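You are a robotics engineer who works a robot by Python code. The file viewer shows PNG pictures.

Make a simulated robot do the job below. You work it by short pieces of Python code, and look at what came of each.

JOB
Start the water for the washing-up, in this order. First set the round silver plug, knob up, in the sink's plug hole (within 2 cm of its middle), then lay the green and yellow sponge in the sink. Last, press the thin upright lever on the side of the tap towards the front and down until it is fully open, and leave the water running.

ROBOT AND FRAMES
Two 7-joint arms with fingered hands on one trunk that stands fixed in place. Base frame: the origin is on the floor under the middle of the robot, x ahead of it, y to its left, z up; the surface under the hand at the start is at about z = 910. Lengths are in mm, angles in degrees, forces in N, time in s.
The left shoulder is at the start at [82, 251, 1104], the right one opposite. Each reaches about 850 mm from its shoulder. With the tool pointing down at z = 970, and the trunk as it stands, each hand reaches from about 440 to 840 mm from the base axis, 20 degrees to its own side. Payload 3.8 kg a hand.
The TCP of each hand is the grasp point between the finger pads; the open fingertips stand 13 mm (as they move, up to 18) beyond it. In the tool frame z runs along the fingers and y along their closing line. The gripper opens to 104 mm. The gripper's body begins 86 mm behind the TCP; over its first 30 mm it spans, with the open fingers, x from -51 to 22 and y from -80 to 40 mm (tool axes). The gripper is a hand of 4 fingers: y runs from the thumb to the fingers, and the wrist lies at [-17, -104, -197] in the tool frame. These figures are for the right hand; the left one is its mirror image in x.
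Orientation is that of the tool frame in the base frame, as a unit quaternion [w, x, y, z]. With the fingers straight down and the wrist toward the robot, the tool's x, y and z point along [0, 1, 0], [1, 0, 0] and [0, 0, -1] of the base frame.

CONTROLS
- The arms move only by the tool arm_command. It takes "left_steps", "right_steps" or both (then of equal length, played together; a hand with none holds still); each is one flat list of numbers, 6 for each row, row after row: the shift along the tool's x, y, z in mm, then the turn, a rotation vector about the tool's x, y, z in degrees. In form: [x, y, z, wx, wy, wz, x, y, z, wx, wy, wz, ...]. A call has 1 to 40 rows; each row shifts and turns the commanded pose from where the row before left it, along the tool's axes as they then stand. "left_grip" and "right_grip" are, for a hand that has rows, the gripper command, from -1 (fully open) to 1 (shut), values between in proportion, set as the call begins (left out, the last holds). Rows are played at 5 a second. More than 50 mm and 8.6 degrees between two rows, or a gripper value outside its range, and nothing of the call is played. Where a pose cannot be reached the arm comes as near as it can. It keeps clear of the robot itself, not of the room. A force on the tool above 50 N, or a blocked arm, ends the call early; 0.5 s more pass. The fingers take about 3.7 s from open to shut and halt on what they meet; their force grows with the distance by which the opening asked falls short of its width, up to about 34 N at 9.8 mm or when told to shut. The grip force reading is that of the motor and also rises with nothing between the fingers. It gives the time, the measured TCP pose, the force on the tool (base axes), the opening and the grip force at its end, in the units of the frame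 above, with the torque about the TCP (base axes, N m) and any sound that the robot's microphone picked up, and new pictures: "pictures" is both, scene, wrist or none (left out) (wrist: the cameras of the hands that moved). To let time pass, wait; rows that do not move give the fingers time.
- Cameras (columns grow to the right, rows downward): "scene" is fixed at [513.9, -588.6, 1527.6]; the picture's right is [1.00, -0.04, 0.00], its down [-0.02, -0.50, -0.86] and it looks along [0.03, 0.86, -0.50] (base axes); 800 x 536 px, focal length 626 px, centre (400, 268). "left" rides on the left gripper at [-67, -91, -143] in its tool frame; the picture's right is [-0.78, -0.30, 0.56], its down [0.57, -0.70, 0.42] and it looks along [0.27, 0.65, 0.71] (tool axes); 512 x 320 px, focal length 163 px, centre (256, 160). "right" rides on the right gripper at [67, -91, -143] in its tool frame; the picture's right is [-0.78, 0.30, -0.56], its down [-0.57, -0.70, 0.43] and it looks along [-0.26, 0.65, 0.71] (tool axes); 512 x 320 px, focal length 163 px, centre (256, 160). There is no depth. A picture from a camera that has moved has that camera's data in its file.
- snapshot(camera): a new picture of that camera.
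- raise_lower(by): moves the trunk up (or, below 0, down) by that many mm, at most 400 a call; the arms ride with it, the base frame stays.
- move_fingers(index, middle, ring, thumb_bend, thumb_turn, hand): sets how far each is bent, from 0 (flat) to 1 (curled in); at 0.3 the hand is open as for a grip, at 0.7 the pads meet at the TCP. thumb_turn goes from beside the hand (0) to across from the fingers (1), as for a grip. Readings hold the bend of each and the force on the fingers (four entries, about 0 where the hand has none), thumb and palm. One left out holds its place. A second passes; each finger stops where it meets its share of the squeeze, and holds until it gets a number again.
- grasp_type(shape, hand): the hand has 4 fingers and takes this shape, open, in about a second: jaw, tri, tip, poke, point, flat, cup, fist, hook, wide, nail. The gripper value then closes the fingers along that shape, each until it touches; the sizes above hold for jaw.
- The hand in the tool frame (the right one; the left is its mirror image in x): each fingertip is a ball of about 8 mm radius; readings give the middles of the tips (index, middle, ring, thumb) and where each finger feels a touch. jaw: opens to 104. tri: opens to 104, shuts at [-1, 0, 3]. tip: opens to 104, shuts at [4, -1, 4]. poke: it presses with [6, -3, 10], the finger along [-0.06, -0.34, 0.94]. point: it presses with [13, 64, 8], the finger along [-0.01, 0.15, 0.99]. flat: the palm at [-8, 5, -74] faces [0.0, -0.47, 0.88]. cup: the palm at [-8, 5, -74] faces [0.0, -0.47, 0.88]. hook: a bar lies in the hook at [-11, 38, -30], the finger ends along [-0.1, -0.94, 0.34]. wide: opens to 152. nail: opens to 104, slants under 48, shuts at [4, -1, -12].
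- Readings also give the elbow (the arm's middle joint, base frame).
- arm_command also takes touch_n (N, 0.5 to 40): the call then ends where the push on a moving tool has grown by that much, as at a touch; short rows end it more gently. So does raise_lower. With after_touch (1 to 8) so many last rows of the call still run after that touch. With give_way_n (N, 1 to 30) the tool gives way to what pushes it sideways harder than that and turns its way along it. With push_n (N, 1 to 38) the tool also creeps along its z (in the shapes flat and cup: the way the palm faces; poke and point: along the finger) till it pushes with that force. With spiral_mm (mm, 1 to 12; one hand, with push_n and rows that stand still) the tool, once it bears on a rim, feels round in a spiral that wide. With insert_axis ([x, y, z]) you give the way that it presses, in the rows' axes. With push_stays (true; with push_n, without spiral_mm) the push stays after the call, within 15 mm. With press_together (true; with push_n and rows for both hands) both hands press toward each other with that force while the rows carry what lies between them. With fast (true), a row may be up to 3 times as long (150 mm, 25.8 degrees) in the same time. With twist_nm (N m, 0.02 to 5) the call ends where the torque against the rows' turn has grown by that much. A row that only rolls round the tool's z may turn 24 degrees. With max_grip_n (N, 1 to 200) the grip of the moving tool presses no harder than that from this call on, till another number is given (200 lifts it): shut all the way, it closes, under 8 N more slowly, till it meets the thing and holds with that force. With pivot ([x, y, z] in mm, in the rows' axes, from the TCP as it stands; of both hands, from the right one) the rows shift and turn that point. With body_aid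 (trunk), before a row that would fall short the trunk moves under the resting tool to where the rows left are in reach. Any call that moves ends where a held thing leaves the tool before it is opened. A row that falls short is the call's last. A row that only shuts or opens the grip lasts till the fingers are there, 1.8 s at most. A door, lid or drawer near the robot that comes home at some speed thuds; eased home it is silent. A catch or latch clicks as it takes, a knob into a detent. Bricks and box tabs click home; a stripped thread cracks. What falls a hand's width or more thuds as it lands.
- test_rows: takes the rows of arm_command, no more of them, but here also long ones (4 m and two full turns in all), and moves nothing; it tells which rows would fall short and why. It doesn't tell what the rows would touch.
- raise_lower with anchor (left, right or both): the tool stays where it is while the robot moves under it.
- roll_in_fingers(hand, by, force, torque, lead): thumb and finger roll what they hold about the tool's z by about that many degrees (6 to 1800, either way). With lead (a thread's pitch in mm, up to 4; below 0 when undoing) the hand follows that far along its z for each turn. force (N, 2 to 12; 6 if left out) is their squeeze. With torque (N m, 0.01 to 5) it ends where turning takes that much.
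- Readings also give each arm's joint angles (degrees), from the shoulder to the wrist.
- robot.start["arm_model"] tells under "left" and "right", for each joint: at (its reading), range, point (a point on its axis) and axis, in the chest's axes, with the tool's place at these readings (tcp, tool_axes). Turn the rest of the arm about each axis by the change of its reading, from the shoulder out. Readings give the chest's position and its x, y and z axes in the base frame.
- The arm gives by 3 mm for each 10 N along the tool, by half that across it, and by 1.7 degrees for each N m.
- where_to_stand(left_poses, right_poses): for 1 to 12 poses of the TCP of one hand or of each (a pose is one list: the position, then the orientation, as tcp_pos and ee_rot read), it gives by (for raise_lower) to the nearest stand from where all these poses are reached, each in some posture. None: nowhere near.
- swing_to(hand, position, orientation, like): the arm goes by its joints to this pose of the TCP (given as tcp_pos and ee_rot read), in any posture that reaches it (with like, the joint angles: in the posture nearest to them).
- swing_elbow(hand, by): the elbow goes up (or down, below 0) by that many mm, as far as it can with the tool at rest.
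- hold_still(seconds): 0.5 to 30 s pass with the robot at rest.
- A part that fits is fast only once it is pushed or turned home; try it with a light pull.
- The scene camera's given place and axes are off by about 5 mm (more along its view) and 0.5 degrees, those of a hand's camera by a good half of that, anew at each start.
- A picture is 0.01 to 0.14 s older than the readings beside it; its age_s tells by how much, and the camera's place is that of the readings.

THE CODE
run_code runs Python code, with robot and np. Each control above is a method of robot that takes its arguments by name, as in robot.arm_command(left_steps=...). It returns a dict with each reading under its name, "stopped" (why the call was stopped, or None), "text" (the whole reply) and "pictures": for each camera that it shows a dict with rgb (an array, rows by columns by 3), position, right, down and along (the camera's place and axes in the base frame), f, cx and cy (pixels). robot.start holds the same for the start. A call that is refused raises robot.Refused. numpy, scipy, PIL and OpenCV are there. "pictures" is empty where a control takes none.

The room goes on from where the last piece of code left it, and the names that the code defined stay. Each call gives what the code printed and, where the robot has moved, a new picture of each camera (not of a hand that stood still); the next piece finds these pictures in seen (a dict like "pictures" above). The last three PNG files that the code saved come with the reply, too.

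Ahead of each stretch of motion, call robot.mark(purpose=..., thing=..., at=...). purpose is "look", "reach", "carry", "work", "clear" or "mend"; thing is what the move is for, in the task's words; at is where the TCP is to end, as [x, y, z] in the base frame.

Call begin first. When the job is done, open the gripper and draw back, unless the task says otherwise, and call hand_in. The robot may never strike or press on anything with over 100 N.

Request:
begin()

```text
The code runs in /workdir/runs/start0.
time_s: 0.0
left_tcp_pos: [362.8, 422.4, 1267.6]
left_ee_rot: [0.0, 0.707, 0.707, -0.001]
left_ft_force: [-0.6, 0.5, 0.0]
left_torque: [-0.04, -0.01, 0.02]
left_width: 103.8
left_grip_force: 0.0
left_shape: jaw
left_bend: [0.3, 0.3, 0.3, 0.3, 0.98]
left_finger forces: [0.1, 0.0, 0.0, 0.1, 0.1, 0.0]
left_fingertips: [[-12.2, 59.4, 2.6], [10.9, 60.5, 4.3], [35.3, 59.6, -0.2], [-0.1, -60.3, 1.1]]
left_joint angles: [27.0, 116.2, 33.5, 100.5, 116.5, -96.2, 23.9]
left_elbow: [55.7, 532.2, 1261.6]
right_tcp_pos: [430.9, 25.7, 1242.3]
right_ee_rot: [-0.001, 0.707, 0.707, -0.001]
right_ft_force: [-0.4, 0.2, -0.4]
right_torque: [0.01, 0.01, 0.04]
right_width: 104.1
right_grip_force: 0.0
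right_shape: jaw
right_bend: [0.3, 0.3, 0.3, 0.3, 0.98]
right_finger forces: [0.0, 0.0, 0.0, 0.0, 0.0, 0.1]
right_fingertips: [[12.0, 57.9, 2.8], [-11.5, 59.9, 3.2], [-34.1, 60.0, -0.1], [0.3, -60.2, 0.9]]
right_joint angles: [135.8, 6.2, -66.6, 87.8, -91.8, 113.2, -98.9]
right_elbow: [336.2, -256.9, 1304.5]
trunk travel left (down, up): [-257.0, 499.0]
chest position: [67.0, 1.6, 1106.7]
chest axes: [[0.9857, -0.0005, -0.1687], [0.0002, 1.0, -0.0014], [0.1687, 0.0014, 0.9857]]
at 0 s; pictures: scene, right, left
```

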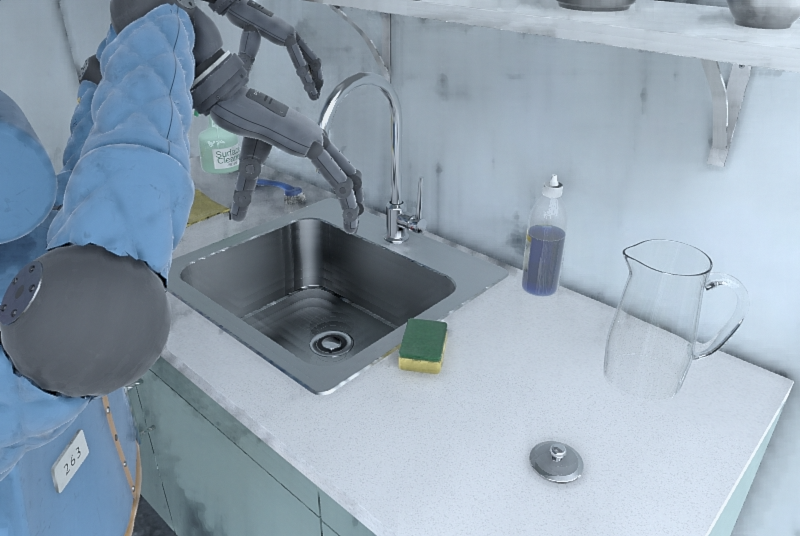

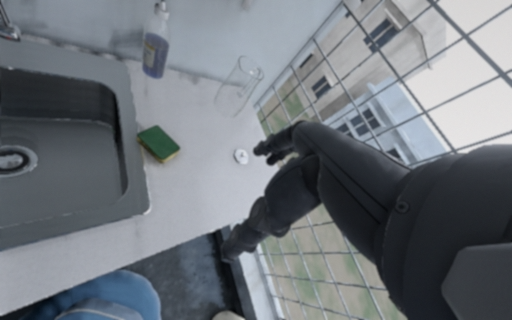

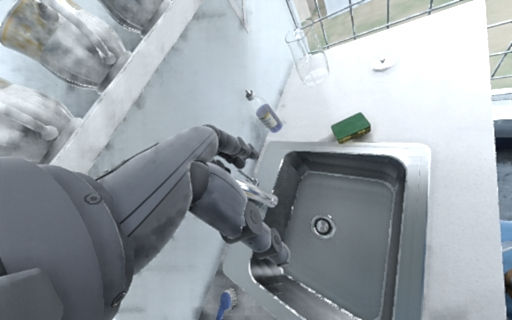

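```python
import json
from PIL import Image
s=robot.start
print(s.keys())
for k,v in s['pictures'].items():
    print(k,{a:(b if a!='rgb' else b.shape) for a,b in v.items()})
print(json.dumps(s['arm_model'],default=lambda o: np.array(o).tolist()))
def crop(p,box,sc,name):
    im=Image.fromarray(p['rgb']).crop(box)
    im=im.resize((im.width*sc,im.height*sc),Image.BICUBIC); im.save(name)
P0=s['pictures']
crop(P0['scene'],(280,50,480,270),5,'a.png')
crop(P0['scene'],(150,190,530,410),3,'b.png')
crop(P0['scene'],(510,420,610,500),9,'c.png')
```

```text
dict_keys(['stopped', 'text', 'time_s', 'left_tcp_pos', 'left_ee_rot', 'left_ft_force', 'left_torque', 'left_width', 'left_grip_force', 'left_shape', 'left_bend', 'left_finger forces', 'left_fingertips', 'left_joint angles', 'left_elbow', 'right_tcp_pos', 'right_ee_rot', 'right_ft_force', 'right_torque', 'right_width', 'right_grip_force', 'right_shape', 'right_bend', 'right_finger forces', 'right_fingertips', 'right_joint angles', 'right_elbow', 'trunk travel left (down, up)', 'chest position', 'chest axes', 'pictures', 'arm_model'])
scene {'position': array([ 513.9, -588.6, 1527.6]), 'right': array([ 0.9993, -0.0375,  0.    ]), 'down': array([-0.0189, -0.5041, -0.8635]), 'along': array([ 0.0324,  0.8629, -0.5044]), 'f': 626.5, 'cx': 400.0, 'cy': 268.0, 'age_s': 0.036, 'rgb': (536, 800, 3)}
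right {'position': array([ 342.2,   92.7, 1384.7]), 'right': array([ 0.2956, -0.7763,  0.5569]), 'down': array([-0.7029, -0.5714, -0.4235]), 'along': array([ 0.6469, -0.2663, -0.7146]), 'f': 163.1, 'cx': 256.0, 'cy': 160.0, 'age_s': 0.022, 'rgb': (320, 512, 3)}
left {'position': array([ 272. ,  356.1, 1410.3]), 'right': array([-0.298 , -0.7766, -0.555 ]), 'down': array([-0.7018,  0.5723, -0.4241]), 'along': array([ 0.647 ,  0.2631, -0.7157]), 'f': 163.1, 'cx': 256.0, 'cy': 160.0, 'age_s': 0.041, 'rgb': (320, 512, 3)}
{"left": {"at": [27.01, 116.22, 33.5, 100.46, 116.45, -96.18, 23.87], "range": [[-66.0, 170.0], [-23.0, 147.0], [-147.0, 147.0], [2.0, 144.0], [-164.0, 164.0], [-115.0, 115.0], [-172.0, 172.0]], "point": [[16.5, 180.0, 0.7], [16.5, 249.1, 0.8], [-3.1, 335.8, 39.0], [-33.4, 530.8, 152.2], [15.2, 517.2, 238.2], [125.3, 435.5, 387.1], [165.4, 435.5, 349.5]], "axis": [[0.0002, -1.0, -0.0014], [0.8895, -0.0004, 0.4569], [0.2021, -0.8965, -0.3943], [0.8327, 0.3692, -0.4127], [-0.5437, 0.4036, -0.7359], [-0.2768, -0.9139, -0.2968], [-0.7293, -0.0014, 0.6842]], "slides": [false, false, false, false, false, false, false], "tcp": [261.7, 419.0, 211.3], "tool_axes": [[-0.0002, 1.0, 0.0018], [0.9853, -0.0001, 0.1706], [0.1706, 0.0018, -0.9853]]}, "right": {"at": [135.81, 6.19, -66.62, 87.85, -91.81, 113.23, -98.86], "range": [[-66.0, 170.0], [-23.0, 147.0], [-147.0, 147.0], [2.0, 144.0], [-164.0, 164.0], [-115.0, 115.0], [-172.0, 172.0]], "point": [[16.6, -183.2, 0.2], [16.6, -252.2, 0.1], [83.4, -262.8, 69.3], [232.9, -260.3, 240.9], [235.4, -178.1, 297.3], [196.8, 5.5, 373.2], [236.9, 5.6, 335.5]], "axis": [[0.0002, -1.0, -0.0014], [0.7192, 0.0012, -0.6948], [0.6908, -0.1086, 0.7148], [-0.6897, -0.3955, 0.6065], [-0.1907, 0.9073, 0.3748], [-0.6763, 0.1553, -0.7201], [0.729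, 0.0012, -0.6845]], "slides": [false, false, false, false, false, false, false], "tcp": [333.2, 22.6, 197.3], "tool_axes": [[0.0, 1.0, 0.0018], [0.9854, -0.0003, 0.1703], [0.1703, 0.0018, -0.9854]]}}
at 0 s; pictures: a.png, b.png, c.png
```

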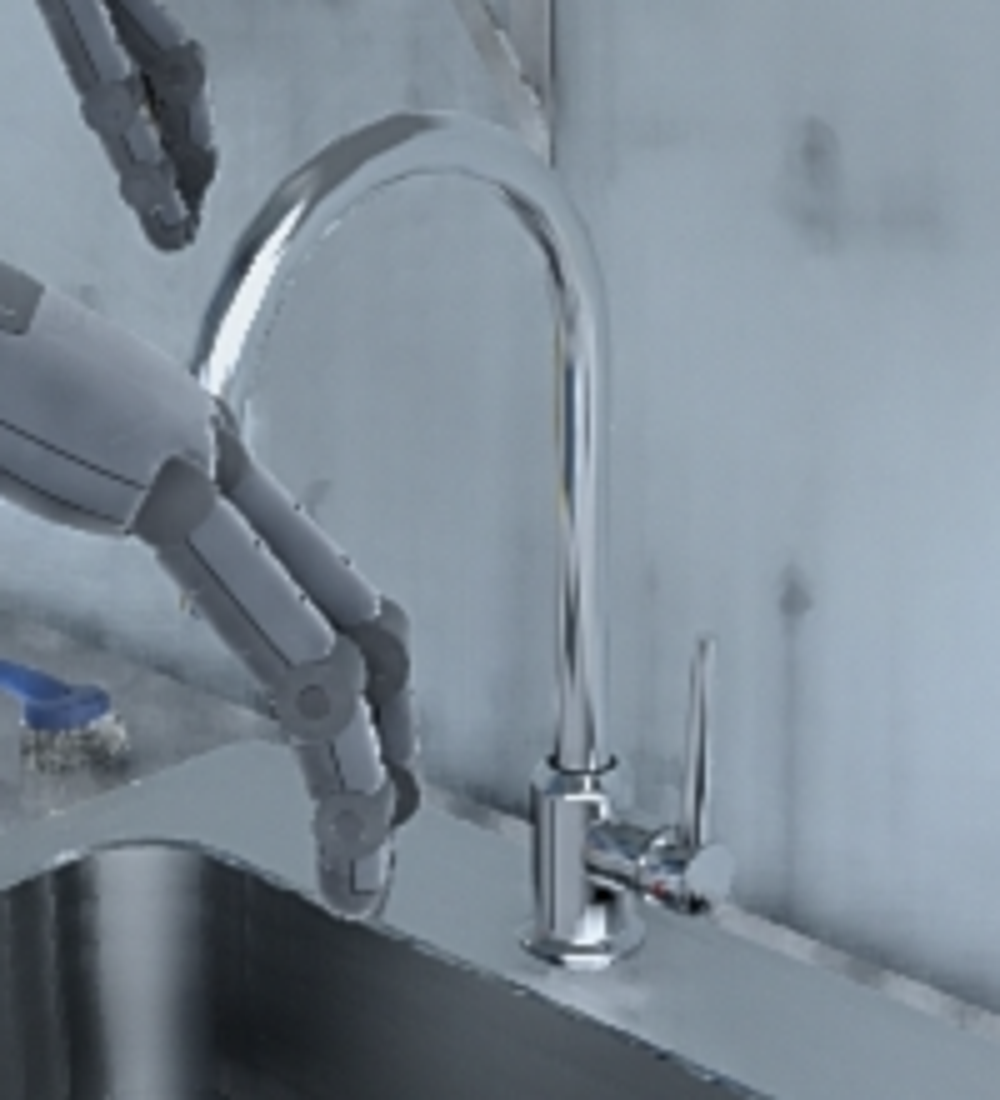

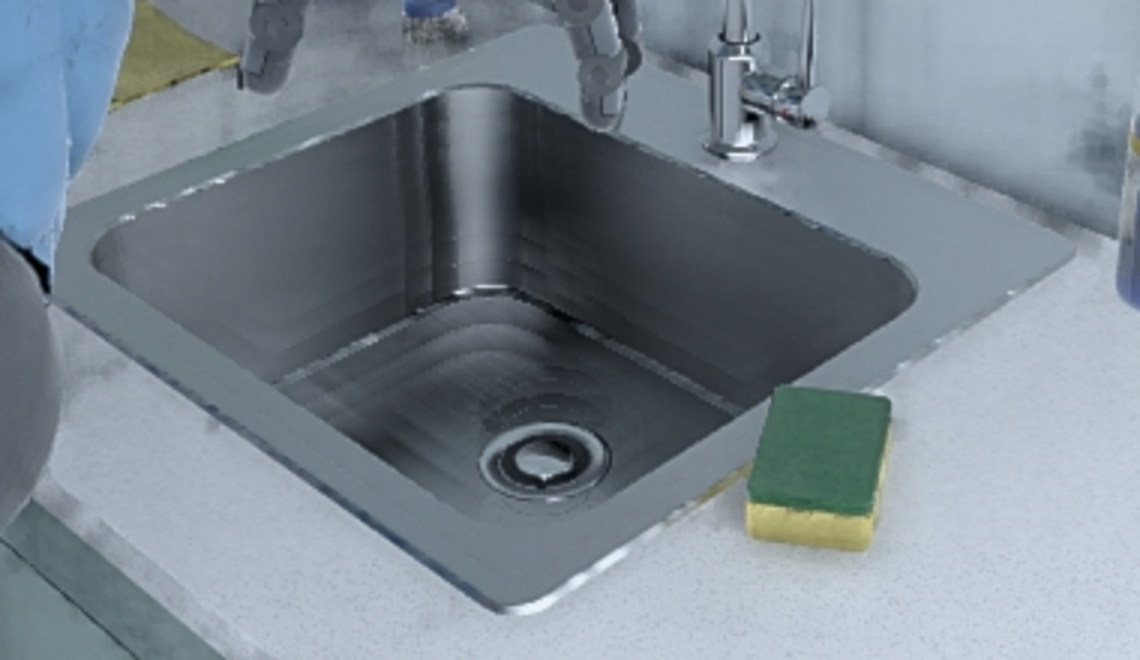

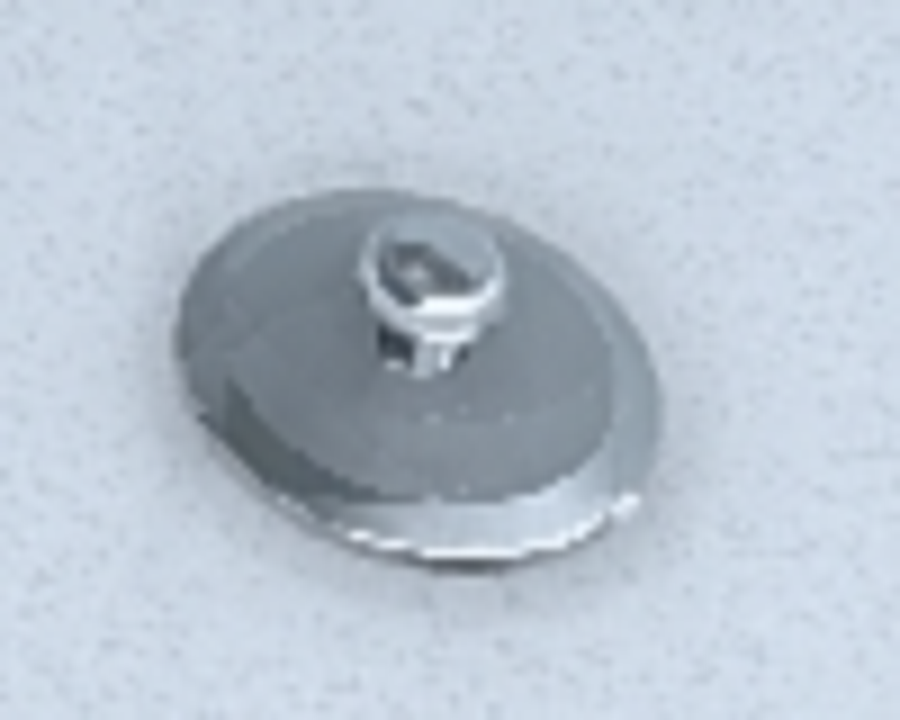

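```python
def ray(p,u,v):
    d=np.array(p['along'])+np.array(p['right'])*(u-p['cx'])/p['f']+np.array(p['down'])*(v-p['cy'])/p['f']
    return np.array(p['position'],float),d/np.linalg.norm(d)
def onz(p,u,v,z):
    o,d=ray(p,u,v); return o+d*(z-o[2])/d[2]
def tri(*obs):
    A=np.zeros((3,3));b=np.zeros(3);rs=[]
    for p,u,v in obs:
        o,d=ray(p,u,v);M=np.eye(3)-np.outer(d,d);A+=M;b+=M@o;rs.append((o,M))
    x=np.linalg.solve(A,b)
    return x.round(1),[round(float(np.linalg.norm(M@(x-o))),1) for o,M in rs]
def proj(p,X):
    d=np.array(X,float)-p['position'];z=d@p['along']
    return np.array([p['cx']+p['f']*(d@p['right'])/z,p['cy']+p['f']*(d@p['down'])/z])
np.set_printoptions(precision=2,suppress=True)
crop(P0['right'],(0,0,280,260),4,'a.png')
crop(P0['left'],(200,30,460,320),4,'b.png')
S=P0['scene']
for n,(u,v) in dict(plug=(556.5,462.5),sp1=(399,369),sp2=(439,374),sinkFR=(320,395),sinkBR=(510,273),tap=(397,239),cf1=(165,357),cf2=(380,535),cBR=(794,381),cR=(708,535),bottle=(540,288),jug=(643,385)).items():
    print(n,onz(S,u,v,910))
```

```text
plug [734.69 -31.32 910.  ]
sp1 [540.54 161.5  910.  ]
sp2 [600.69 147.47 910.  ]
sinkFR [423.88 107.22 910.  ]
sinkBR [764.79 440.9  910.  ]
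tap [551.79 590.16 910.  ]
cf1 [173.99 204.59 910.  ]
cf2 [ 508.55 -128.97  910.  ]
cBR [1128.97  111.56  910.  ]
cR [ 878.92 -142.87  910.  ]
bottle [810.07 384.79 910.  ]
jug [900.3  111.16 910.  ]
at 0 s; pictures: a.png, b.png
```

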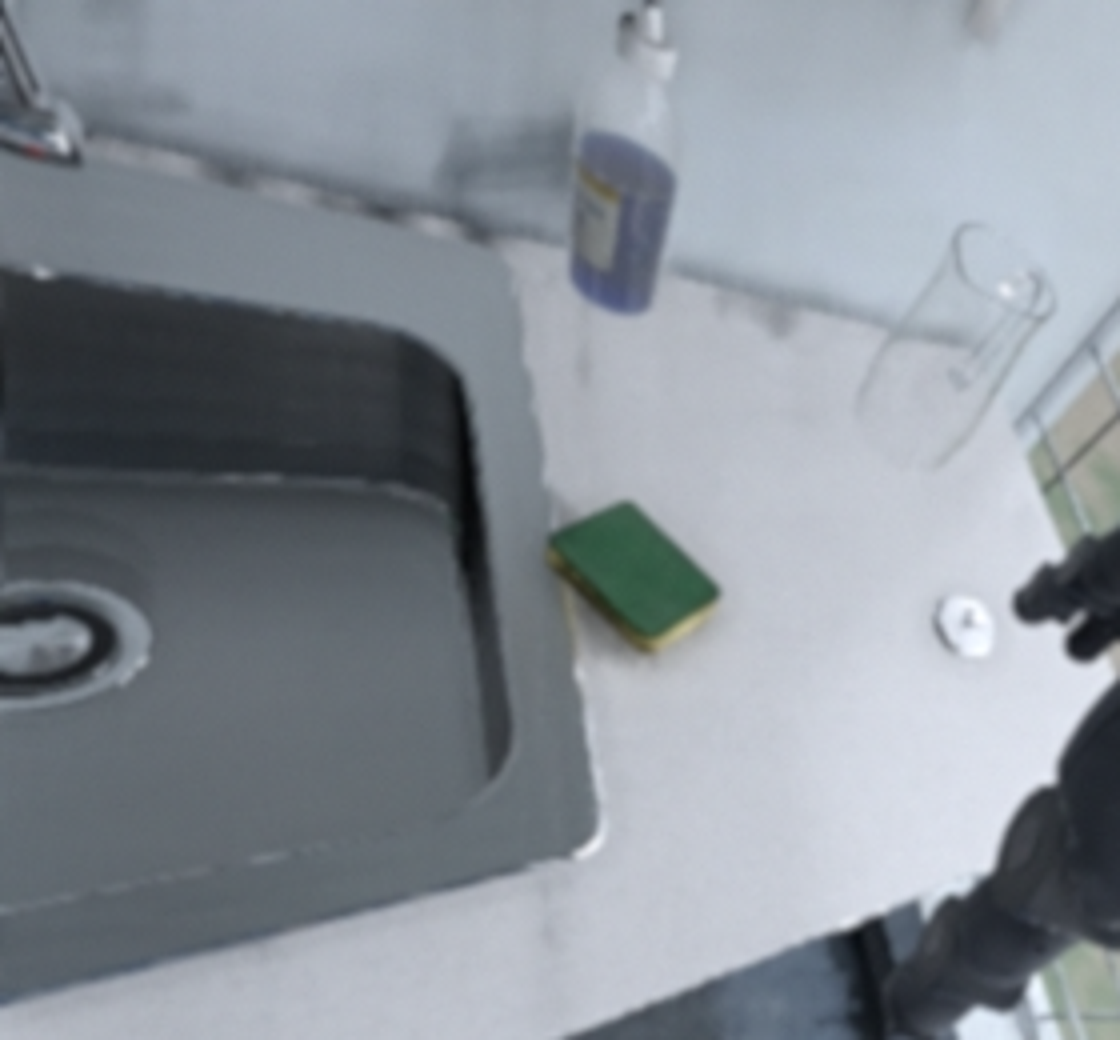

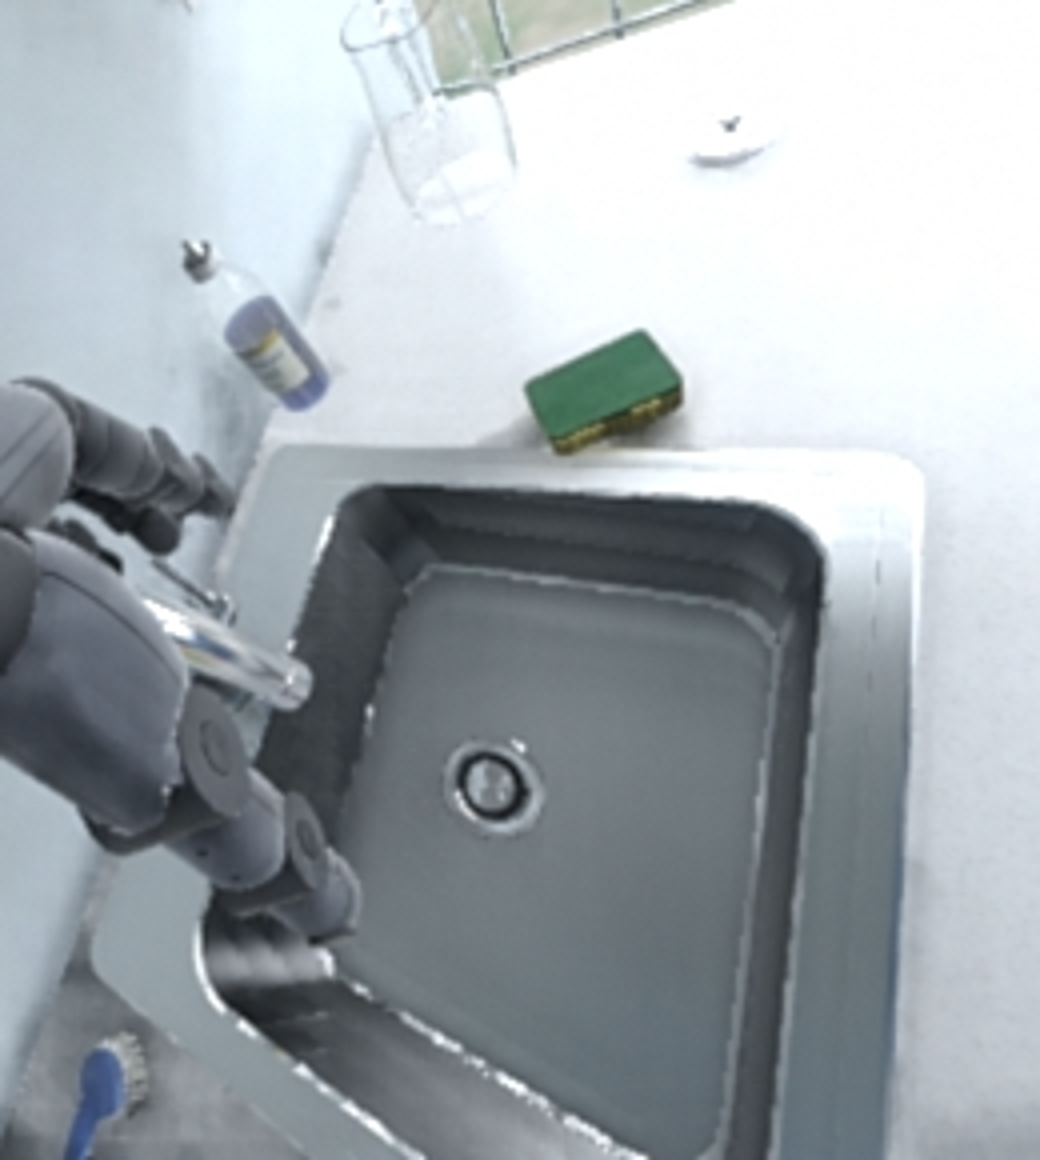

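```python
Rr=P0['right'];L=P0['left']
spc=[((408.7,318.7),(137,135.75),(338.25,140.5)),((447.3,322.7),(156.75,124.75),(330.75,126.25)),((440.7,361.3),(180.25,148.25),(360.5,111.75)),((399,356.3),(162,160),(371.25,125))]
for a,b,c in spc: print('sponge',tri((S,*a),(Rr,*b),(L,*c)), onz(S,*a,940))
print('drain',tri((S,331.7,343.7),(L,323.5,226.5),(Rr,11,161)),tri((S,331.7,343.7),(L,323.5,226.5)))
print('plug',tri((S,556.5,461),(Rr,241.3,156.7),(L,382.7,66)))
print('knob',tri((S,558.2,450),(Rr,242.5,155.3),(L,382.5,60)))
print('sinkFR',tri((S,320,394.5),(Rr,149.5,212),(L,429,145.5)))
print('sinkBR',tri((S,508,273),(Rr,126,64),(L,268.5,142)))
print('lever top',tri((S,421,177.5),(L,239,170.5)))
print('lever hub',tri((S,420,224),(L,256,182),(Rr,13,33)))
print('spout',ray(L,273,201))
for n,(u,v) in dict(a=(290,152),b=(388,155),c=(405.5,175),d=(393,300),e=(283,160),f=(265,216),g=(305,320),h=(260,285)).items(): print(n,onz(L,u,v,912))
```

```text
sponge (array([563.3, 255.9, 938.4]), [3.5, 4.6, 2.0]) [559.69 252.04 940.  ]
sponge (array([624.1, 243.3, 938.9]), [2.9, 4.3, 1.5]) [621.53 238.44 940.  ]
sponge (array([606.1, 154. , 933.4]), [4.6, 4.9, 1.4]) [601.63 140.47 940.  ]
sponge (array([544.8, 167.1, 935.2]), [5.7, 5.5, 2.0]) [540.31 154.61 940.  ]
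drain (array([417. , 462. , 737.7]), [6.3, 2.1, 8.4]) (array([413.2, 461. , 735.9]), [2.1, 2.1])
plug (array([738.5, -23.1, 903.8]), [0.9, 5.5, 4.7])
knob (array([737.5, -22.5, 923.4]), [0.4, 1.1, 0.8])
sinkFR (array([427.9, 113.8, 907.6]), [5.0, 4.9, 0.3])
sinkBR (array([768. , 453.1, 907.1]), [5.9, 5.7, 2.3])
lever top (array([ 596.1,  550.9, 1062.7]), [2.3, 2.3])
lever hub (array([598.3, 554.6, 962. ]), [0.7, 4.8, 5.4])
spout (array([ 272. ,  356.1, 1410.3]), array([ 0.42,  0.31, -0.85]))
a [652.71 401.06 912.  ]
b [456.87 190.43 912.  ]
c [393.99 199.87 912.  ]
d [205.69 388.98 912.  ]
e [640.78 439.12 912.  ]
f [489.66 588.92 912.  ]
g [221.73 582.98 912.  ]
h [320.13 678.74 912.  ]
at 0 s; pictures: none, as the robot has not moved
```

```python
from scipy.spatial.transform import Rotation as Rot, Slerp
from scipy.optimize import least_squares
from PIL import ImageDraw
def q2R(q): return Rot.from_quat([q[1],q[2],q[3],q[0]]).as_matrix()
def R2q(R):
    q=Rot.from_matrix(R).as_quat(); return [float(q[3]),float(q[0]),float(q[1]),float(q[2])]
def tips(r,h):
    return np.array(r[h+'_tcp_pos'])+np.array(r[h+'_fingertips'])@q2R(r[h+'_ee_rot']).T
def show(p,box,sc,name,pts=(),lines=(),balls=()):
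    im=Image.fromarray(p['rgb']).crop(box); im=im.resize((im.width*sc,im.height*sc),Image.BICUBIC); d=ImageDraw.Draw(im)
    f=lambda X: tuple((proj(p,X)-np.array(box[:2]))*sc)
    for X in pts:
        u,v=f(X); d.line((u-5,v,u+5,v),fill='red'); d.line((u,v-5,u,v+5),fill='red')
    for Ls in lines: d.line([f(X) for X in Ls],fill='yellow')
    for X,r in balls:
        u,v=f(X); rr=r*p['f']/((np.array(X)-p['position'])@p['along'])*sc; d.ellipse((u-rr,v-rr,u+rr,v+rr),outline='red')
    im.save(name)
show(S,(210,40,390,250),5,'a.png',balls=[(t,8) for h in('left','right') for t in tips(s,h)])
show(L,(190,110,330,280),6,'b.png',balls=[(t,8) for t in tips(s,'left')])
show(Rr,(190,110,330,280),6,'c.png',balls=[(t,8) for t in tips(s,'right')])
```

```text
at 0 s; pictures: a.png, b.png, c.png
```

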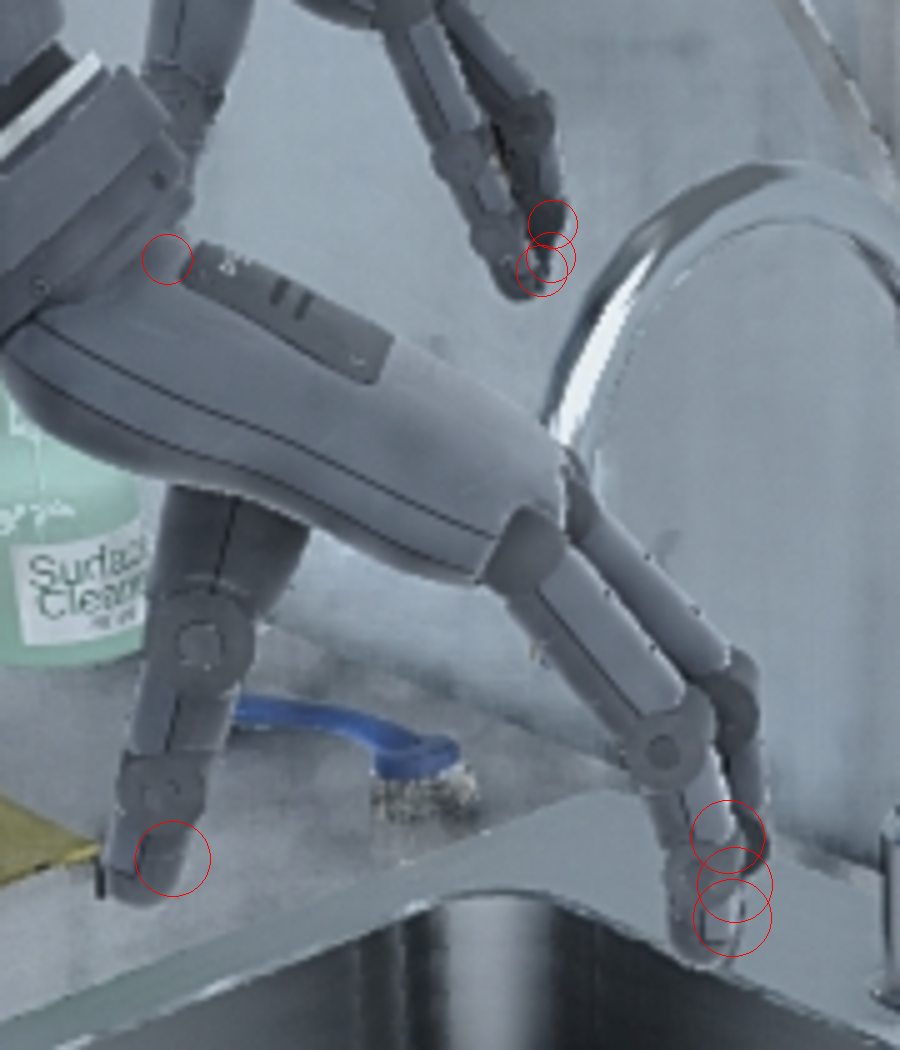

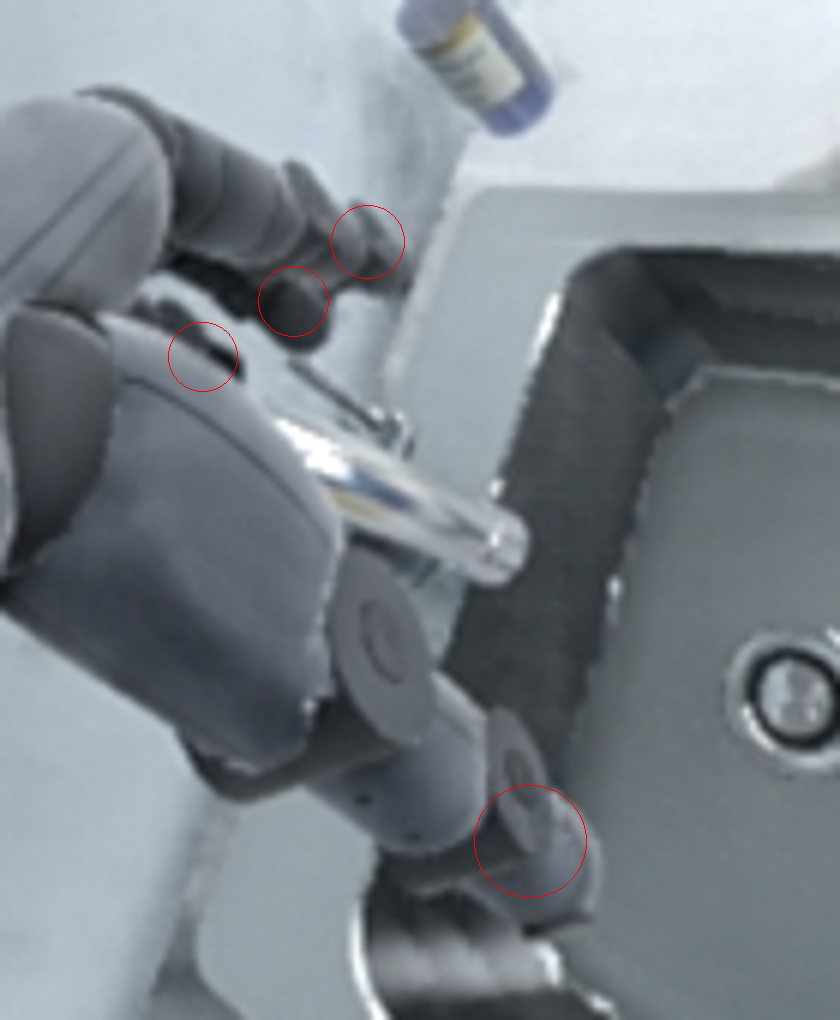

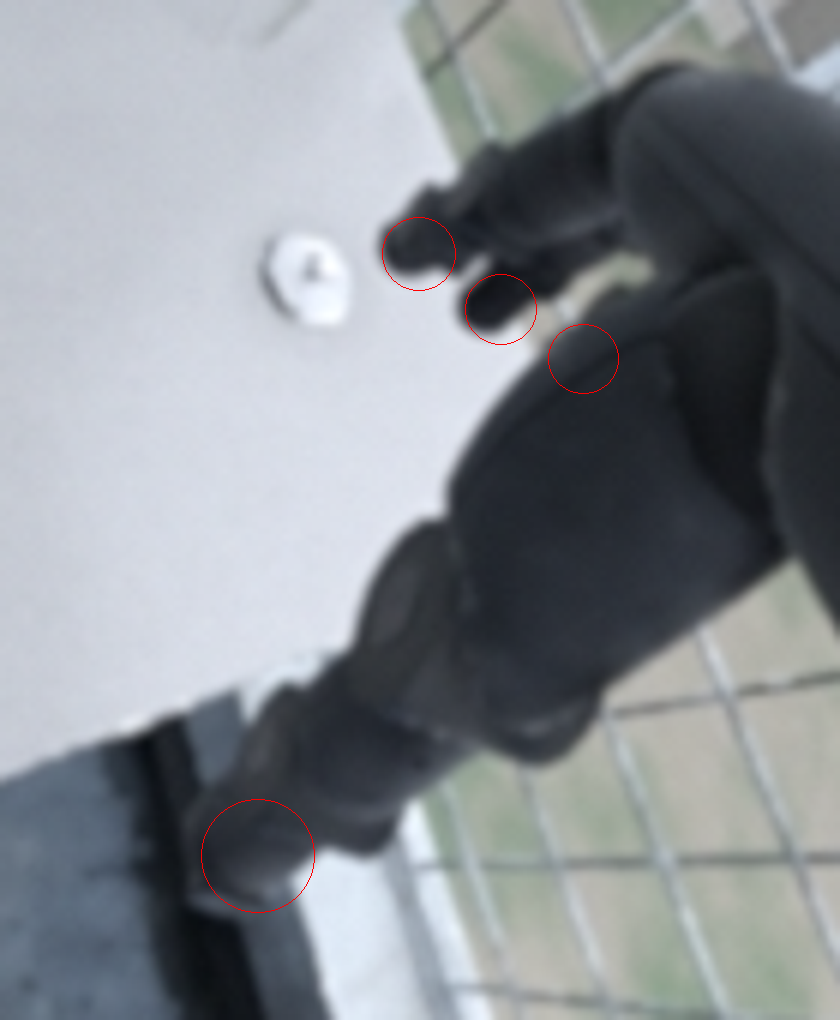

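```python
def corr(p,c):
    B=np.array([p['right'],p['down'],p['along']]).T
    U,_,Vt=np.linalg.svd(B);B=U@Vt
    B2=B@Rot.from_rotvec(np.radians(c[3:])).as_matrix()
    q=dict(p);q['position']=np.array(p['position'])+B@c[:3];q['right'],q['down'],q['along']=B2.T
    return q
OBS={}
for i,(a,b,c) in enumerate(spc): OBS['sp%d'%i]=[('scene',S,a,1),('right',Rr,b,.6),('left',L,c,.6)]
OBS['drain']=[('scene',S,(331.7,343.7),.7),('left',L,(323.5,226.5),.5)]
OBS['knob']=[('scene',S,(558.2,450),.7),('right',Rr,(242.7,154.7),1),('left',L,(382.5,59.5),1.2)]
OBS['sinkFR']=[('scene',S,(320,394.5),2),('right',Rr,(149.5,212),1),('left',L,(429,145.5),1)]
OBS['sinkBR']=[('scene',S,(508,273),2),('right',Rr,(126,64),1),('left',L,(268.5,142),1)]
OBS['lever']=[('scene',S,(421,177.5),.7),('left',L,(238.8,170.5),.6)]
KN=[('scene',S,(239.4,213.2),tips(s,'right')[3],1.5),('scene',S,(350.8,225.2),tips(s,'right')[2],1.5),('scene',S,(314.4,95),tips(s,'left')[0],1.5)]
ZP={'sinkFR':(911,4),'sinkBR':(911,4)}
EQ=[('sp0','sp1'),('sp1','sp2'),('sp2','sp3'),('sinkFR','sinkBR')]
CN=['scene','right','left']
def BA():
    names=list(OBS);x0=np.concatenate([np.zeros(18)]+[tri(*[(p,*uv) for _,p,uv,_ in OBS[n]])[0] for n in names])
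    def res(x):
        C=dict(zip(CN,x[:18].reshape(3,6)));X=dict(zip(names,x[18:].reshape(-1,3)))
        r=[C['scene']/[4,4,7,.4,.4,.4],C['right']/[2,2,3,.25,.25,.25],C['left']/[2,2,3,.25,.25,.25]]
        for n in names:
            for c,p,uv,sg in OBS[n]: r.append((proj(corr(p,C[c]),X[n])-uv)/sg)
        for c,p,uv,Xk,sg in KN: r.append((proj(corr(p,C[c]),Xk)-uv)/sg)
        for n,(z,sg) in ZP.items(): r.append([(X[n][2]-z)/sg])
        for a,b in EQ: r.append([(X[a][2]-X[b][2])/.7])
        return np.concatenate(r)
    o=least_squares(res,x0);x=o.x
    print('cost',o.cost,len(o.fun)-len(x))
    return dict(zip(CN,x[:18].reshape(3,6))),dict(zip(names,x[18:].reshape(-1,3)))
C,X=BA()
for k in C: print(k,C[k])
for k in X: print(k,X[k])
def Rdown(yaw,pitch=0,roll=0):
    # yaw: heading of tool y; pitch>0 tilts the fingers forward
    R0=np.array([[0,1,0],[1,0,0],[0,0,-1.]]).T
    return Rot.from_euler('z',yaw,degrees=True).as_matrix()@Rot.from_euler('y',-pitch,degrees=True).as_matrix()@Rot.from_euler('x',roll,degrees=True).as_matrix()@R0
def pose(p,R): return [float(a) for a in p]+R2q(R)
for h,y1,y2 in(('left',-25,30),('right',20,65)):
    for nm,ps in dict(plug=[pose((740,-25,930),Rdown(y1))],drain=[pose((420,463,760),Rdown(y2))],both=[pose((740,-25,930),Rdown(y1)),pose((420,463,760),Rdown(y2))]).items():
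        print(h,nm,robot.where_to_stand(**{h+'_poses':ps})['text'])
```

```text
cost 16.190094508073138 35
scene [ 2.37 -2.72  7.08 -0.04  0.18 -0.06]
right [ 0.88  1.11 -1.79 -0.05  0.02 -0.16]
left [-1.39 -0.94 -0.62  0.12 -0.18  0.14]
sp0 [566.67 256.52 936.69]
sp1 [627.75 244.76 936.48]
sp2 [607.63 154.04 935.94]
sp3 [546.75 167.66 935.82]
drain [418.53 464.37 735.25]
knob [740.38 -21.88 927.61]
sinkFR [430.06 114.43 909.13]
sinkBR [770.09 452.33 909.12]
lever [ 602.68  554.84 1062.48]
left plug by: -200.0
left drain by: 0.0
left both by: -100.0
right plug by: -200.0
right drain by: None
right both by: None
at 0 s; pictures: scene
```

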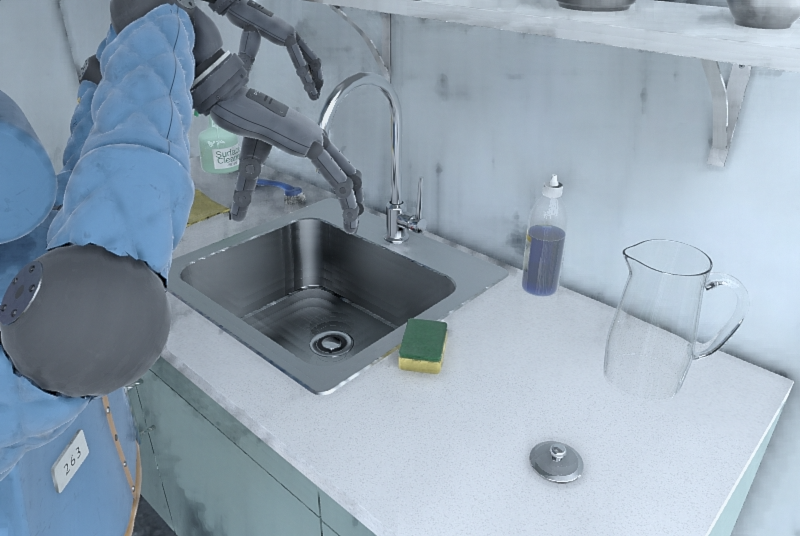

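```python
Sc=corr(S,C['scene']);Lc=corr(L,C['left']);Rc=corr(Rr,C['right'])
U=np.array([1,-1,0])/2**.5;W=np.array([1,1,0])/2**.5;Z=np.array([0,0,1.])
uw=lambda p: np.array([p@U,p@W,p[2]])
def onplane(p,u,v,n,c):
    o,d=ray(p,u,v);return o+d*(c-o@n)/(d@n)
for n,(u,v) in dict(tap=(396.6,238),cf1=(165,357),cf2=(380,535),cBR=(794,381),cB=(600,301),cR=(708,535),bottle=(540,288),jug=(643,385),spray=(222,167),cloth=(229,210),brush=(295,202)).items():
    p=onz(Sc,u,v,909);print(n,p,uw(p))
ut=uw(onz(Sc,396.6,238,912))[0]
for n,(u,v) in dict(top=(366,78),r=(396,120),l=(324,128),body=(396,204)).items(): print(n,uw(onplane(Sc,u,v,U,ut)))
print('spout',uw(onplane(Lc,274,201,U,ut)))
AM=s['arm_model']
def fk(h,q,r=None):
    r=r or cur;m=AM[h];Rm=np.eye(3);t=np.zeros(3);pts=[]
    for i in range(7):
        p=np.array(m['point'][i]);a=np.array(m['axis'][i]);a=a/np.linalg.norm(a)
        pts.append(Rm@p+t)
        Ri=Rot.from_rotvec(a*np.radians(q[i]-m['at'][i])).as_matrix()
        t=t+Rm@(p-Ri@p);Rm=Rm@Ri
    Cx=np.array(r['chest axes']).T;c=np.array(r['chest position'])
    return Cx@(Rm@np.array(m['tcp'])+t)+c,Cx@Rm@np.array(m['tool_axes']).T,np.array(pts)@Cx.T+c
cur=s
print(fk('left',s['left_joint angles']))
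def ik(h,p,R,q0,ez=None):
    rg=np.array(AM[h]['range']);q0=np.clip(np.array(q0,float),rg[:,0]+.1,rg[:,1]-.1)
    def f(q):
        a,B,pts=fk(h,q);r=[a-p,Rot.from_matrix(B@R.T).as_rotvec()*300,(q-q0)*.02]
        if ez is not None:r.append([(pts[3][2]-ez)*.05])
        return np.concatenate(r)
    o=least_squares(f,q0,bounds=(rg[:,0],rg[:,1]));return o.x,np.linalg.norm(o.fun[:6])
def rows_from(p0,R0,path):
    out=[]
    for p,R in path:
        out+=list(R0.T@(np.array(p)-p0))+list(np.degrees(Rot.from_matrix(R0.T@R).as_rotvec()));p0,R0=np.array(p,float),R
    return [float(x) for x in out]
def here(h): return np.array(cur[h+'_tcp_pos'],float),q2R(cur[h+'_ee_rot'])
for yaw,pit in((-22,0),(-22,10),(-10,10),(0,0)):
    path=[((520,290,1150),Rdown(yaw/2,pit/2)),((735,-18,1000),Rdown(yaw,pit)),((740,-22,928),Rdown(yaw,pit))]
    print(yaw,pit,robot.test_rows(left_steps=rows_from(*here('left'),path))['text'])
    q=s['left_joint angles']
    for p,R in path:
        q,e=ik('left',np.array(p),R,q);print(q,round(e,1),fk('left',q)[2][[3,5]].ravel())
```

```text
tap [557.73 599.24 909.  ] [-29.35 818.1  909.  ]
cf1 [180.83 209.89 909.  ] [-20.56 276.28 909.  ]
cf2 [ 513.71 -122.59  909.  ] [449.94 276.56 909.  ]
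cBR [1135.33  117.82  909.  ] [719.49 886.11 909.  ]
cB [913.59 343.15 909.  ] [403.36 888.65 909.  ]
cR [ 884.23 -136.61  909.  ] [721.84 528.64 909.  ]
bottle [816.17 390.41 909.  ] [301.06 853.18 909.  ]
jug [906.05 117.28 909.  ] [557.75 723.6  909.  ]
spray [ 103.15 1026.83  909.  ] [-653.14  799.02  909.  ]
cloth [175.04 752.39 909.  ] [-408.25  655.79  909.  ]
brush [322.84 792.07 909.  ] [-331.79  788.36  909.  ]
top [ -25.43  735.25 1258.62]
r [ -25.43  812.31 1166.35]
l [ -25.43  632.54 1192.65]
body [-25.43 812.13 991.19]
spout [ -25.43  665.02 1052.81]
(array([ 360.56,  420.51, 1269.94]), array([[ 0.,  1.,  0.],
       [ 1., -0., -0.],
       [-0.,  0., -1.]]), array([[  83.42,  181.59, 1104.35],
       [  83.45,  250.69, 1104.36],
       [  70.61,  337.47, 1145.17],
       [  59.92,  532.68, 1261.53],
       [ 122.35,  519.14, 1338.09],
       [ 256.  ,  437.5 , 1466.32],
       [ 289.13,  437.38, 1422.46]]))
-22 0 left hand would fall short: row 2, 3 (row 2: joint 2 at its end (1 is at the shoulder); short by 197.0 mm and 6.0 degrees; another posture of the arm reaches the last pose; with body_aid the robot looks for a place from which the rows are in reach)
left fingertips at the last pose, as now bent (base frame): [[790.0, -56.0, 926.0], [799.0, -35.0, 925.0], [808.0, -12.0, 930.0], [684.0, 0.0, 928.0]]
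[ -7.16 130.24  38.55 105.7  113.83 -60.11  29.75] 0.0 [ 169.52  484.79 1310.66  420.72  326.47 1346.48]
[-66.   147.    80.8   91.28  74.38 -46.63  46.34] 138.0 [ 361.86  401.61 1171.25  547.66  167.24 1169.91]
[-66.   147.    72.12  92.95  70.23 -39.17  52.03] 148.7 [ 362.39  402.49 1166.89  546.81  171.8  1119.71]
-22 10 left hand would fall short: row 2, 3 (row 2: joint 1, 2 at its end (1 is at the shoulder); short by 167.0 mm and 5.0 degrees; another posture of the arm reaches the last pose; with body_aid the robot looks for a place from which the rows are in reach)
left fingertips at the last pose, as now bent (base frame): [[789.0, -56.0, 937.0], [799.0, -35.0, 936.0], [807.0, -12.0, 940.0], [685.0, 0.0, 918.0]]
[ -4.82 127.32  37.49 110.17 108.52 -56.39  33.54] 0.0 [ 158.25  496.07 1301.76  404.31  329.66 1336.64]
[-66.   147.    78.85  93.46  63.5  -41.45  54.74] 117.3 [ 362.01  401.76 1170.26  540.49  162.14 1156.6 ]
[-66.   147.    70.01  95.04  56.6  -34.7   63.24] 131.0 [ 362.46  402.79 1165.85  538.93  168.9  1105.76]
-10 10 left hand would fall short: row 2, 3 (row 2: joint 2 at its end (1 is at the shoulder); short by 183.0 mm and 3.0 degrees; another posture of the arm reaches the last pose; with body_aid the robot looks for a place from which the rows are in reach)
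left fingertips at the last pose, as now bent (base frame): [[795.0, -45.0, 937.0], [800.0, -22.0, 936.0], [804.0, 2.0, 940.0], [681.0, -12.0, 918.0]]
[ -4.07 129.15  36.94 111.38 105.27 -57.73  42.08] 0.0 [ 157.61  489.4  1310.    400.81  317.35 1336.64]
[-66.   147.    79.51  96.03  56.97 -48.91  68.33] 128.7 [ 361.96  401.71 1170.6   529.2   154.08 1157.51]
[-66.   147.    70.83  97.35  51.28 -42.61  76.06] 141.9 [ 362.43  402.67 1166.25  528.82  161.11 1107.76]
0 0 left hand would fall short: row 2, 3 (row 2: joint 2 at its end (1 is at the shoulder); short by 218.0 mm and 0.0 degrees; another posture of the arm reaches the last pose; with body_aid the robot looks for a place from which the rows are in reach)
left fingertips at the last pose, as now bent (base frame): [[798.0, -35.0, 926.0], [799.0, -12.0, 926.0], [799.0, 12.0, 930.0], [679.0, -23.0, 928.0]]
[ -5.65 133.38  37.1  107.49 109.4  -61.9   44.09] 0.0 [ 167.67  472.66 1324.38  415.61  306.86 1346.49]
[-66.   147.    81.73  94.67  65.2  -56.97  70.66] 154.4 [ 361.78  401.55 1171.72  532.86  156.21 1171.44]
[-66.   147.    73.27  96.03  61.77 -50.12  76.29] 164.5 [ 362.34  402.35 1167.46  533.43  161.14 1122.65]
at 0 s; pictures: scene
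```

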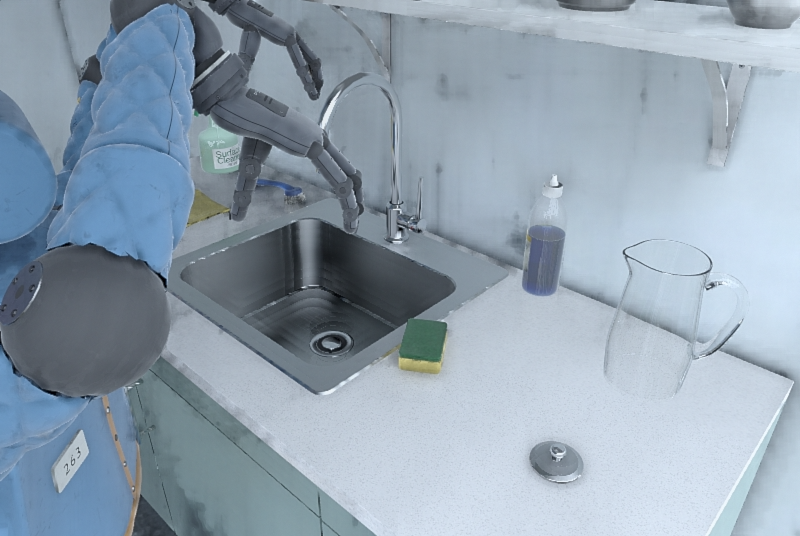

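```python
def line_wz(*obs):
    A=[];b=[]
    for p,u,v in obs:
        o,d=ray(p,u,v);o=uw(o);d=uw(d);n=np.array([d[2],-d[1]]);n/=np.linalg.norm(n);A.append(n);b.append(n@o[1:])
    x=np.linalg.lstsq(np.array(A),np.array(b),rcond=None)[0];return x,np.array(A)@x-b
print('shelf lower front',line_wz((Sc,390,14),(Sc,790,69),(Lc,90,170),(Lc,197,5)))
print('bracket',uw(onplane(Sc,718,165,W,887)),uw(onplane(Sc,388,80,W,887)))
rng=np.random.default_rng(0)
def allik(h,p,R,n=40):
    rg=np.array(AM[h]['range']);out=[]
    for i in range(n):
        q,e=ik(h,np.array(p,float),R,rng.uniform(rg[:,0],rg[:,1]))
        if e<1: out.append(q)
    return sorted(out,key=lambda q:fk(h,q)[2][3][2])
np.set_printoptions(precision=1,suppress=True,linewidth=200)
for nm,p,R in(('plug',(740,-22,928),Rdown(-15,0)),('drain',(418,464,755),Rdown(35,0))):
    print(nm)
    for q in allik('left',p,R): print(q,fk('left',q)[2][[3,5]].ravel())
crop(S,(300,0,800,200),2,'a.png')
```

```text
shelf lower front (array([ 648.33, 1388.84]), array([-1.63,  1.97, -1.53,  1.2 ]))
bracket [ 535.53  887.   1201.81] [-117.38  887.   1213.08]
plug
[ 82.2 -19.7 -11.3  38.1  -0.2 -75.    8.8] [ 379.8  136.3 1042.3  643.4   21.3 1124.4]
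[ 84.3 -14.3 -28.5  38.   15.8 -74.2  15.3] [ 388.4  157.6 1048.4  643.5   21.3 1124.5]
[ 84.6 -13.7 -30.5  38.   17.6 -74.   16. ] [ 389.2  159.9 1049.4  643.4   21.3 1124.4]
[  85.7  -12.3  -35.5   37.9 -157.8   73.3 -162.2] [ 391.4  165.4 1053.   643.5   21.2 1124.5]
[ 88.7  -8.9 -48.6  38.   34.4 -71.   22.3] [ 396.5  178.9 1064.2  643.5   21.3 1124.5]
[ 89.9  -7.9 -53.3  38.   38.7 -70.   23.8] [ 398.   183.  1069.1  643.5   21.3 1124.5]
[  95.9   -4.9  -72.9   38.  -123.3   64.7 -151. ] [ 402.1  194.9 1092.7  643.4   21.2 1124.5]
[ 99.1  -4.2 -82.6  38.   65.8 -61.6  30.9] [ 402.8  197.9 1105.7  643.5   21.3 1124.5]
[ 101.3   -4.   -89.3   38.  -107.9   59.3 -148.1] [ 402.7  198.4 1114.8  643.4   21.2 1124.5]
[ 104.6   -4.3  -99.    38.   -98.6   55.8 -147.1] [ 401.8  197.5 1128.   643.4   21.2 1124.5]
[ 105.4   -4.4 -101.4   38.    83.8  -55.    33. ] [ 401.5  197.1 1131.2  643.4   21.3 1124.5]
[ 109.5   -5.7 -114.    38.   -83.4   50.4 -147. ] [ 398.8  191.7 1147.4  643.4   21.2 1124.5]
[ 112.3   -7.3 -123.3   37.9  -73.2   47.  -147.9] [ 395.9  185.5 1158.3  643.5   21.2 1124.5]
[ 115.7  -10.1 -136.2   38.   122.1  -42.7   29.3] [ 390.8  174.3 1171.2  643.5   21.3 1124.5]
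drain
[  9.    5.6  32.2 127.2   2.4 -92.7   5.3] [105.4 297.8 784.9 322.8 417.9 951.5]
[ 19.8  -8.6  43.  127.2  -6.4 -92.  -13.7] [162.1 222.7 791.6 322.8 417.9 951.4]
[ 22.2 -11.   45.4 127.2  -8.  -91.6 -17.4] [174.2 209.8 796.3 322.8 417.9 951.4]
[ -0.4  23.1  22.9 127.2  11.8 -90.1  26.3] [ 59.8 388.  812.2 322.8 417.9 951.5]
[ -0.6  23.6  22.7 127.2  12.  -90.   26.8] [ 59.  390.3 813.4 322.8 417.9 951.5]
[ -2.1  26.8  21.3 127.2  13.5 -89.2  30.4] [ 53.6 405.5 821.7 322.8 417.9 951.5]
[ -4.9  33.7  18.5 127.2  16.5 -87.1  38. ] [ 44.9 437.3 842.7 322.8 417.9 951.5]
[ 39.1 -23.   62.2 127.2 -16.8 -86.9 -38.3] [247.1 149.1 844.2 322.8 417.8 951.4]
[ 39.3 -23.   62.4 127.2 163.1  86.8 141.5] [247.7 148.9 844.7 322.9 417.9 951.5]
[ 39.3 -23.   62.4 127.2 163.1  86.8 141.5] [247.7 148.9 844.7 322.9 417.9 951.5]
[-14.9  61.6   9.  127.2  25.2 -75.9  66.9] [ 48.3 536.4 956.4 322.8 418.  951.5]
[ 94.6 -23.  117.6 127.2 152.3  64.7  89.7] [ 388.1  148.9 1064.6  322.9  418.   951.5]
[ 94.7 -23.  117.6 127.2 -27.6 -64.7 -90.3] [ 388.1  148.9 1064.7  322.9  417.9  951.5]
[ 95.9 -22.4 118.9 127.2 -27.6 -64.  -91.7] [ 389.8  151.8 1070.6  322.9  417.8  951.5]
[ 121.8   90.4 -144.6  127.2   27.5  -62.3   95.7] [ 106.4  573.1 1087.6  322.9  417.9  951.5]
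[ 105.5   90.2 -128.5  127.1 -152.5   62.2  -84.1] [ 106.9  573.1 1088.3  322.8  417.8  951.4]
[ 104.6   90.2 -127.5  127.1 -152.5   62.2  -84.1] [ 107.   573.1 1088.3  322.9  417.8  951.4]
[ 100.2   90.2 -123.1  127.1 -152.5   62.2  -84.1] [ 107.   573.1 1088.4  322.9  417.8  951.5]
[  94.2   90.2 -117.1  127.2   27.5  -62.2   95.9] [ 107.   573.1 1088.6  322.9  417.9  951.5]
[  89.4   90.2 -112.3  127.2   27.5  -62.2   96. ] [ 107.1  573.1 1088.7  322.9  417.9  951.5]
[  84.3   90.2 -107.3  127.2   27.5  -62.1   96. ] [ 107.2  573.1 1088.8  322.9  417.9  951.5]
[  82.8   90.2 -105.8  127.2   27.5  -62.1   96. ] [ 107.2  573.1 1088.8  322.9  417.9  951.5]
[  74.7   90.2  -97.8  127.1 -152.5   62.1  -83.9] [ 107.3  573.1 1088.9  322.9  417.8  951.5]
[  71.1   90.2  -94.1  127.1 -152.5   62.1  -83.9] [ 107.4  573.1 1088.9  322.9  417.8  951.4]
[ 60.7  90.2 -83.7 127.2  27.5 -62.1  96.1] [ 107.4  573.1 1089.2  322.9  417.9  951.5]
[ 47.4  90.2 -70.5 127.2  27.5 -62.1  96.2] [ 107.6  573.1 1089.4  322.9  417.9  951.5]
[ -6.7  90.7 -16.7 127.2  27.5 -61.8  96.8] [ 109.4  573.1 1092.2  323.   417.9  951.5]
[100.9 -19.5 123.8 127.2 152.6  61.3  82.5] [ 395.8  166.1 1095.4  322.9  418.   951.5]
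[-20.3  93.1  -4.6 127.2  27.3 -60.6  99.4] [ 116.6  572.7 1102.8  323.   417.9  951.5]
[ -25.4  101.6   -4.5  127.2 -154.    56.5  -71. ] [ 143.5  566.9 1138.8  322.8  417.8  951.5]
[124.2   4.4 147.  127.2 162.   46.9  41.9] [ 384.8  291.4 1215.3  322.8  418.   951.5]
[124.2   4.4 147.  127.2 162.   46.9  41.9] [ 384.8  291.5 1215.3  322.8  418.   951.5]
[ -34.5  128.2  -12.   127.2 -164.    45.8  -36.4] [ 239.5  507.6 1224.3  322.8  417.9  951.4]
[-41.1 146.2 -18.5 127.2   3.8 -42.3 172. ] [ 304.4  437.6 1249.4  322.9  417.9  951.5]
at 0 s; pictures: a.png
```

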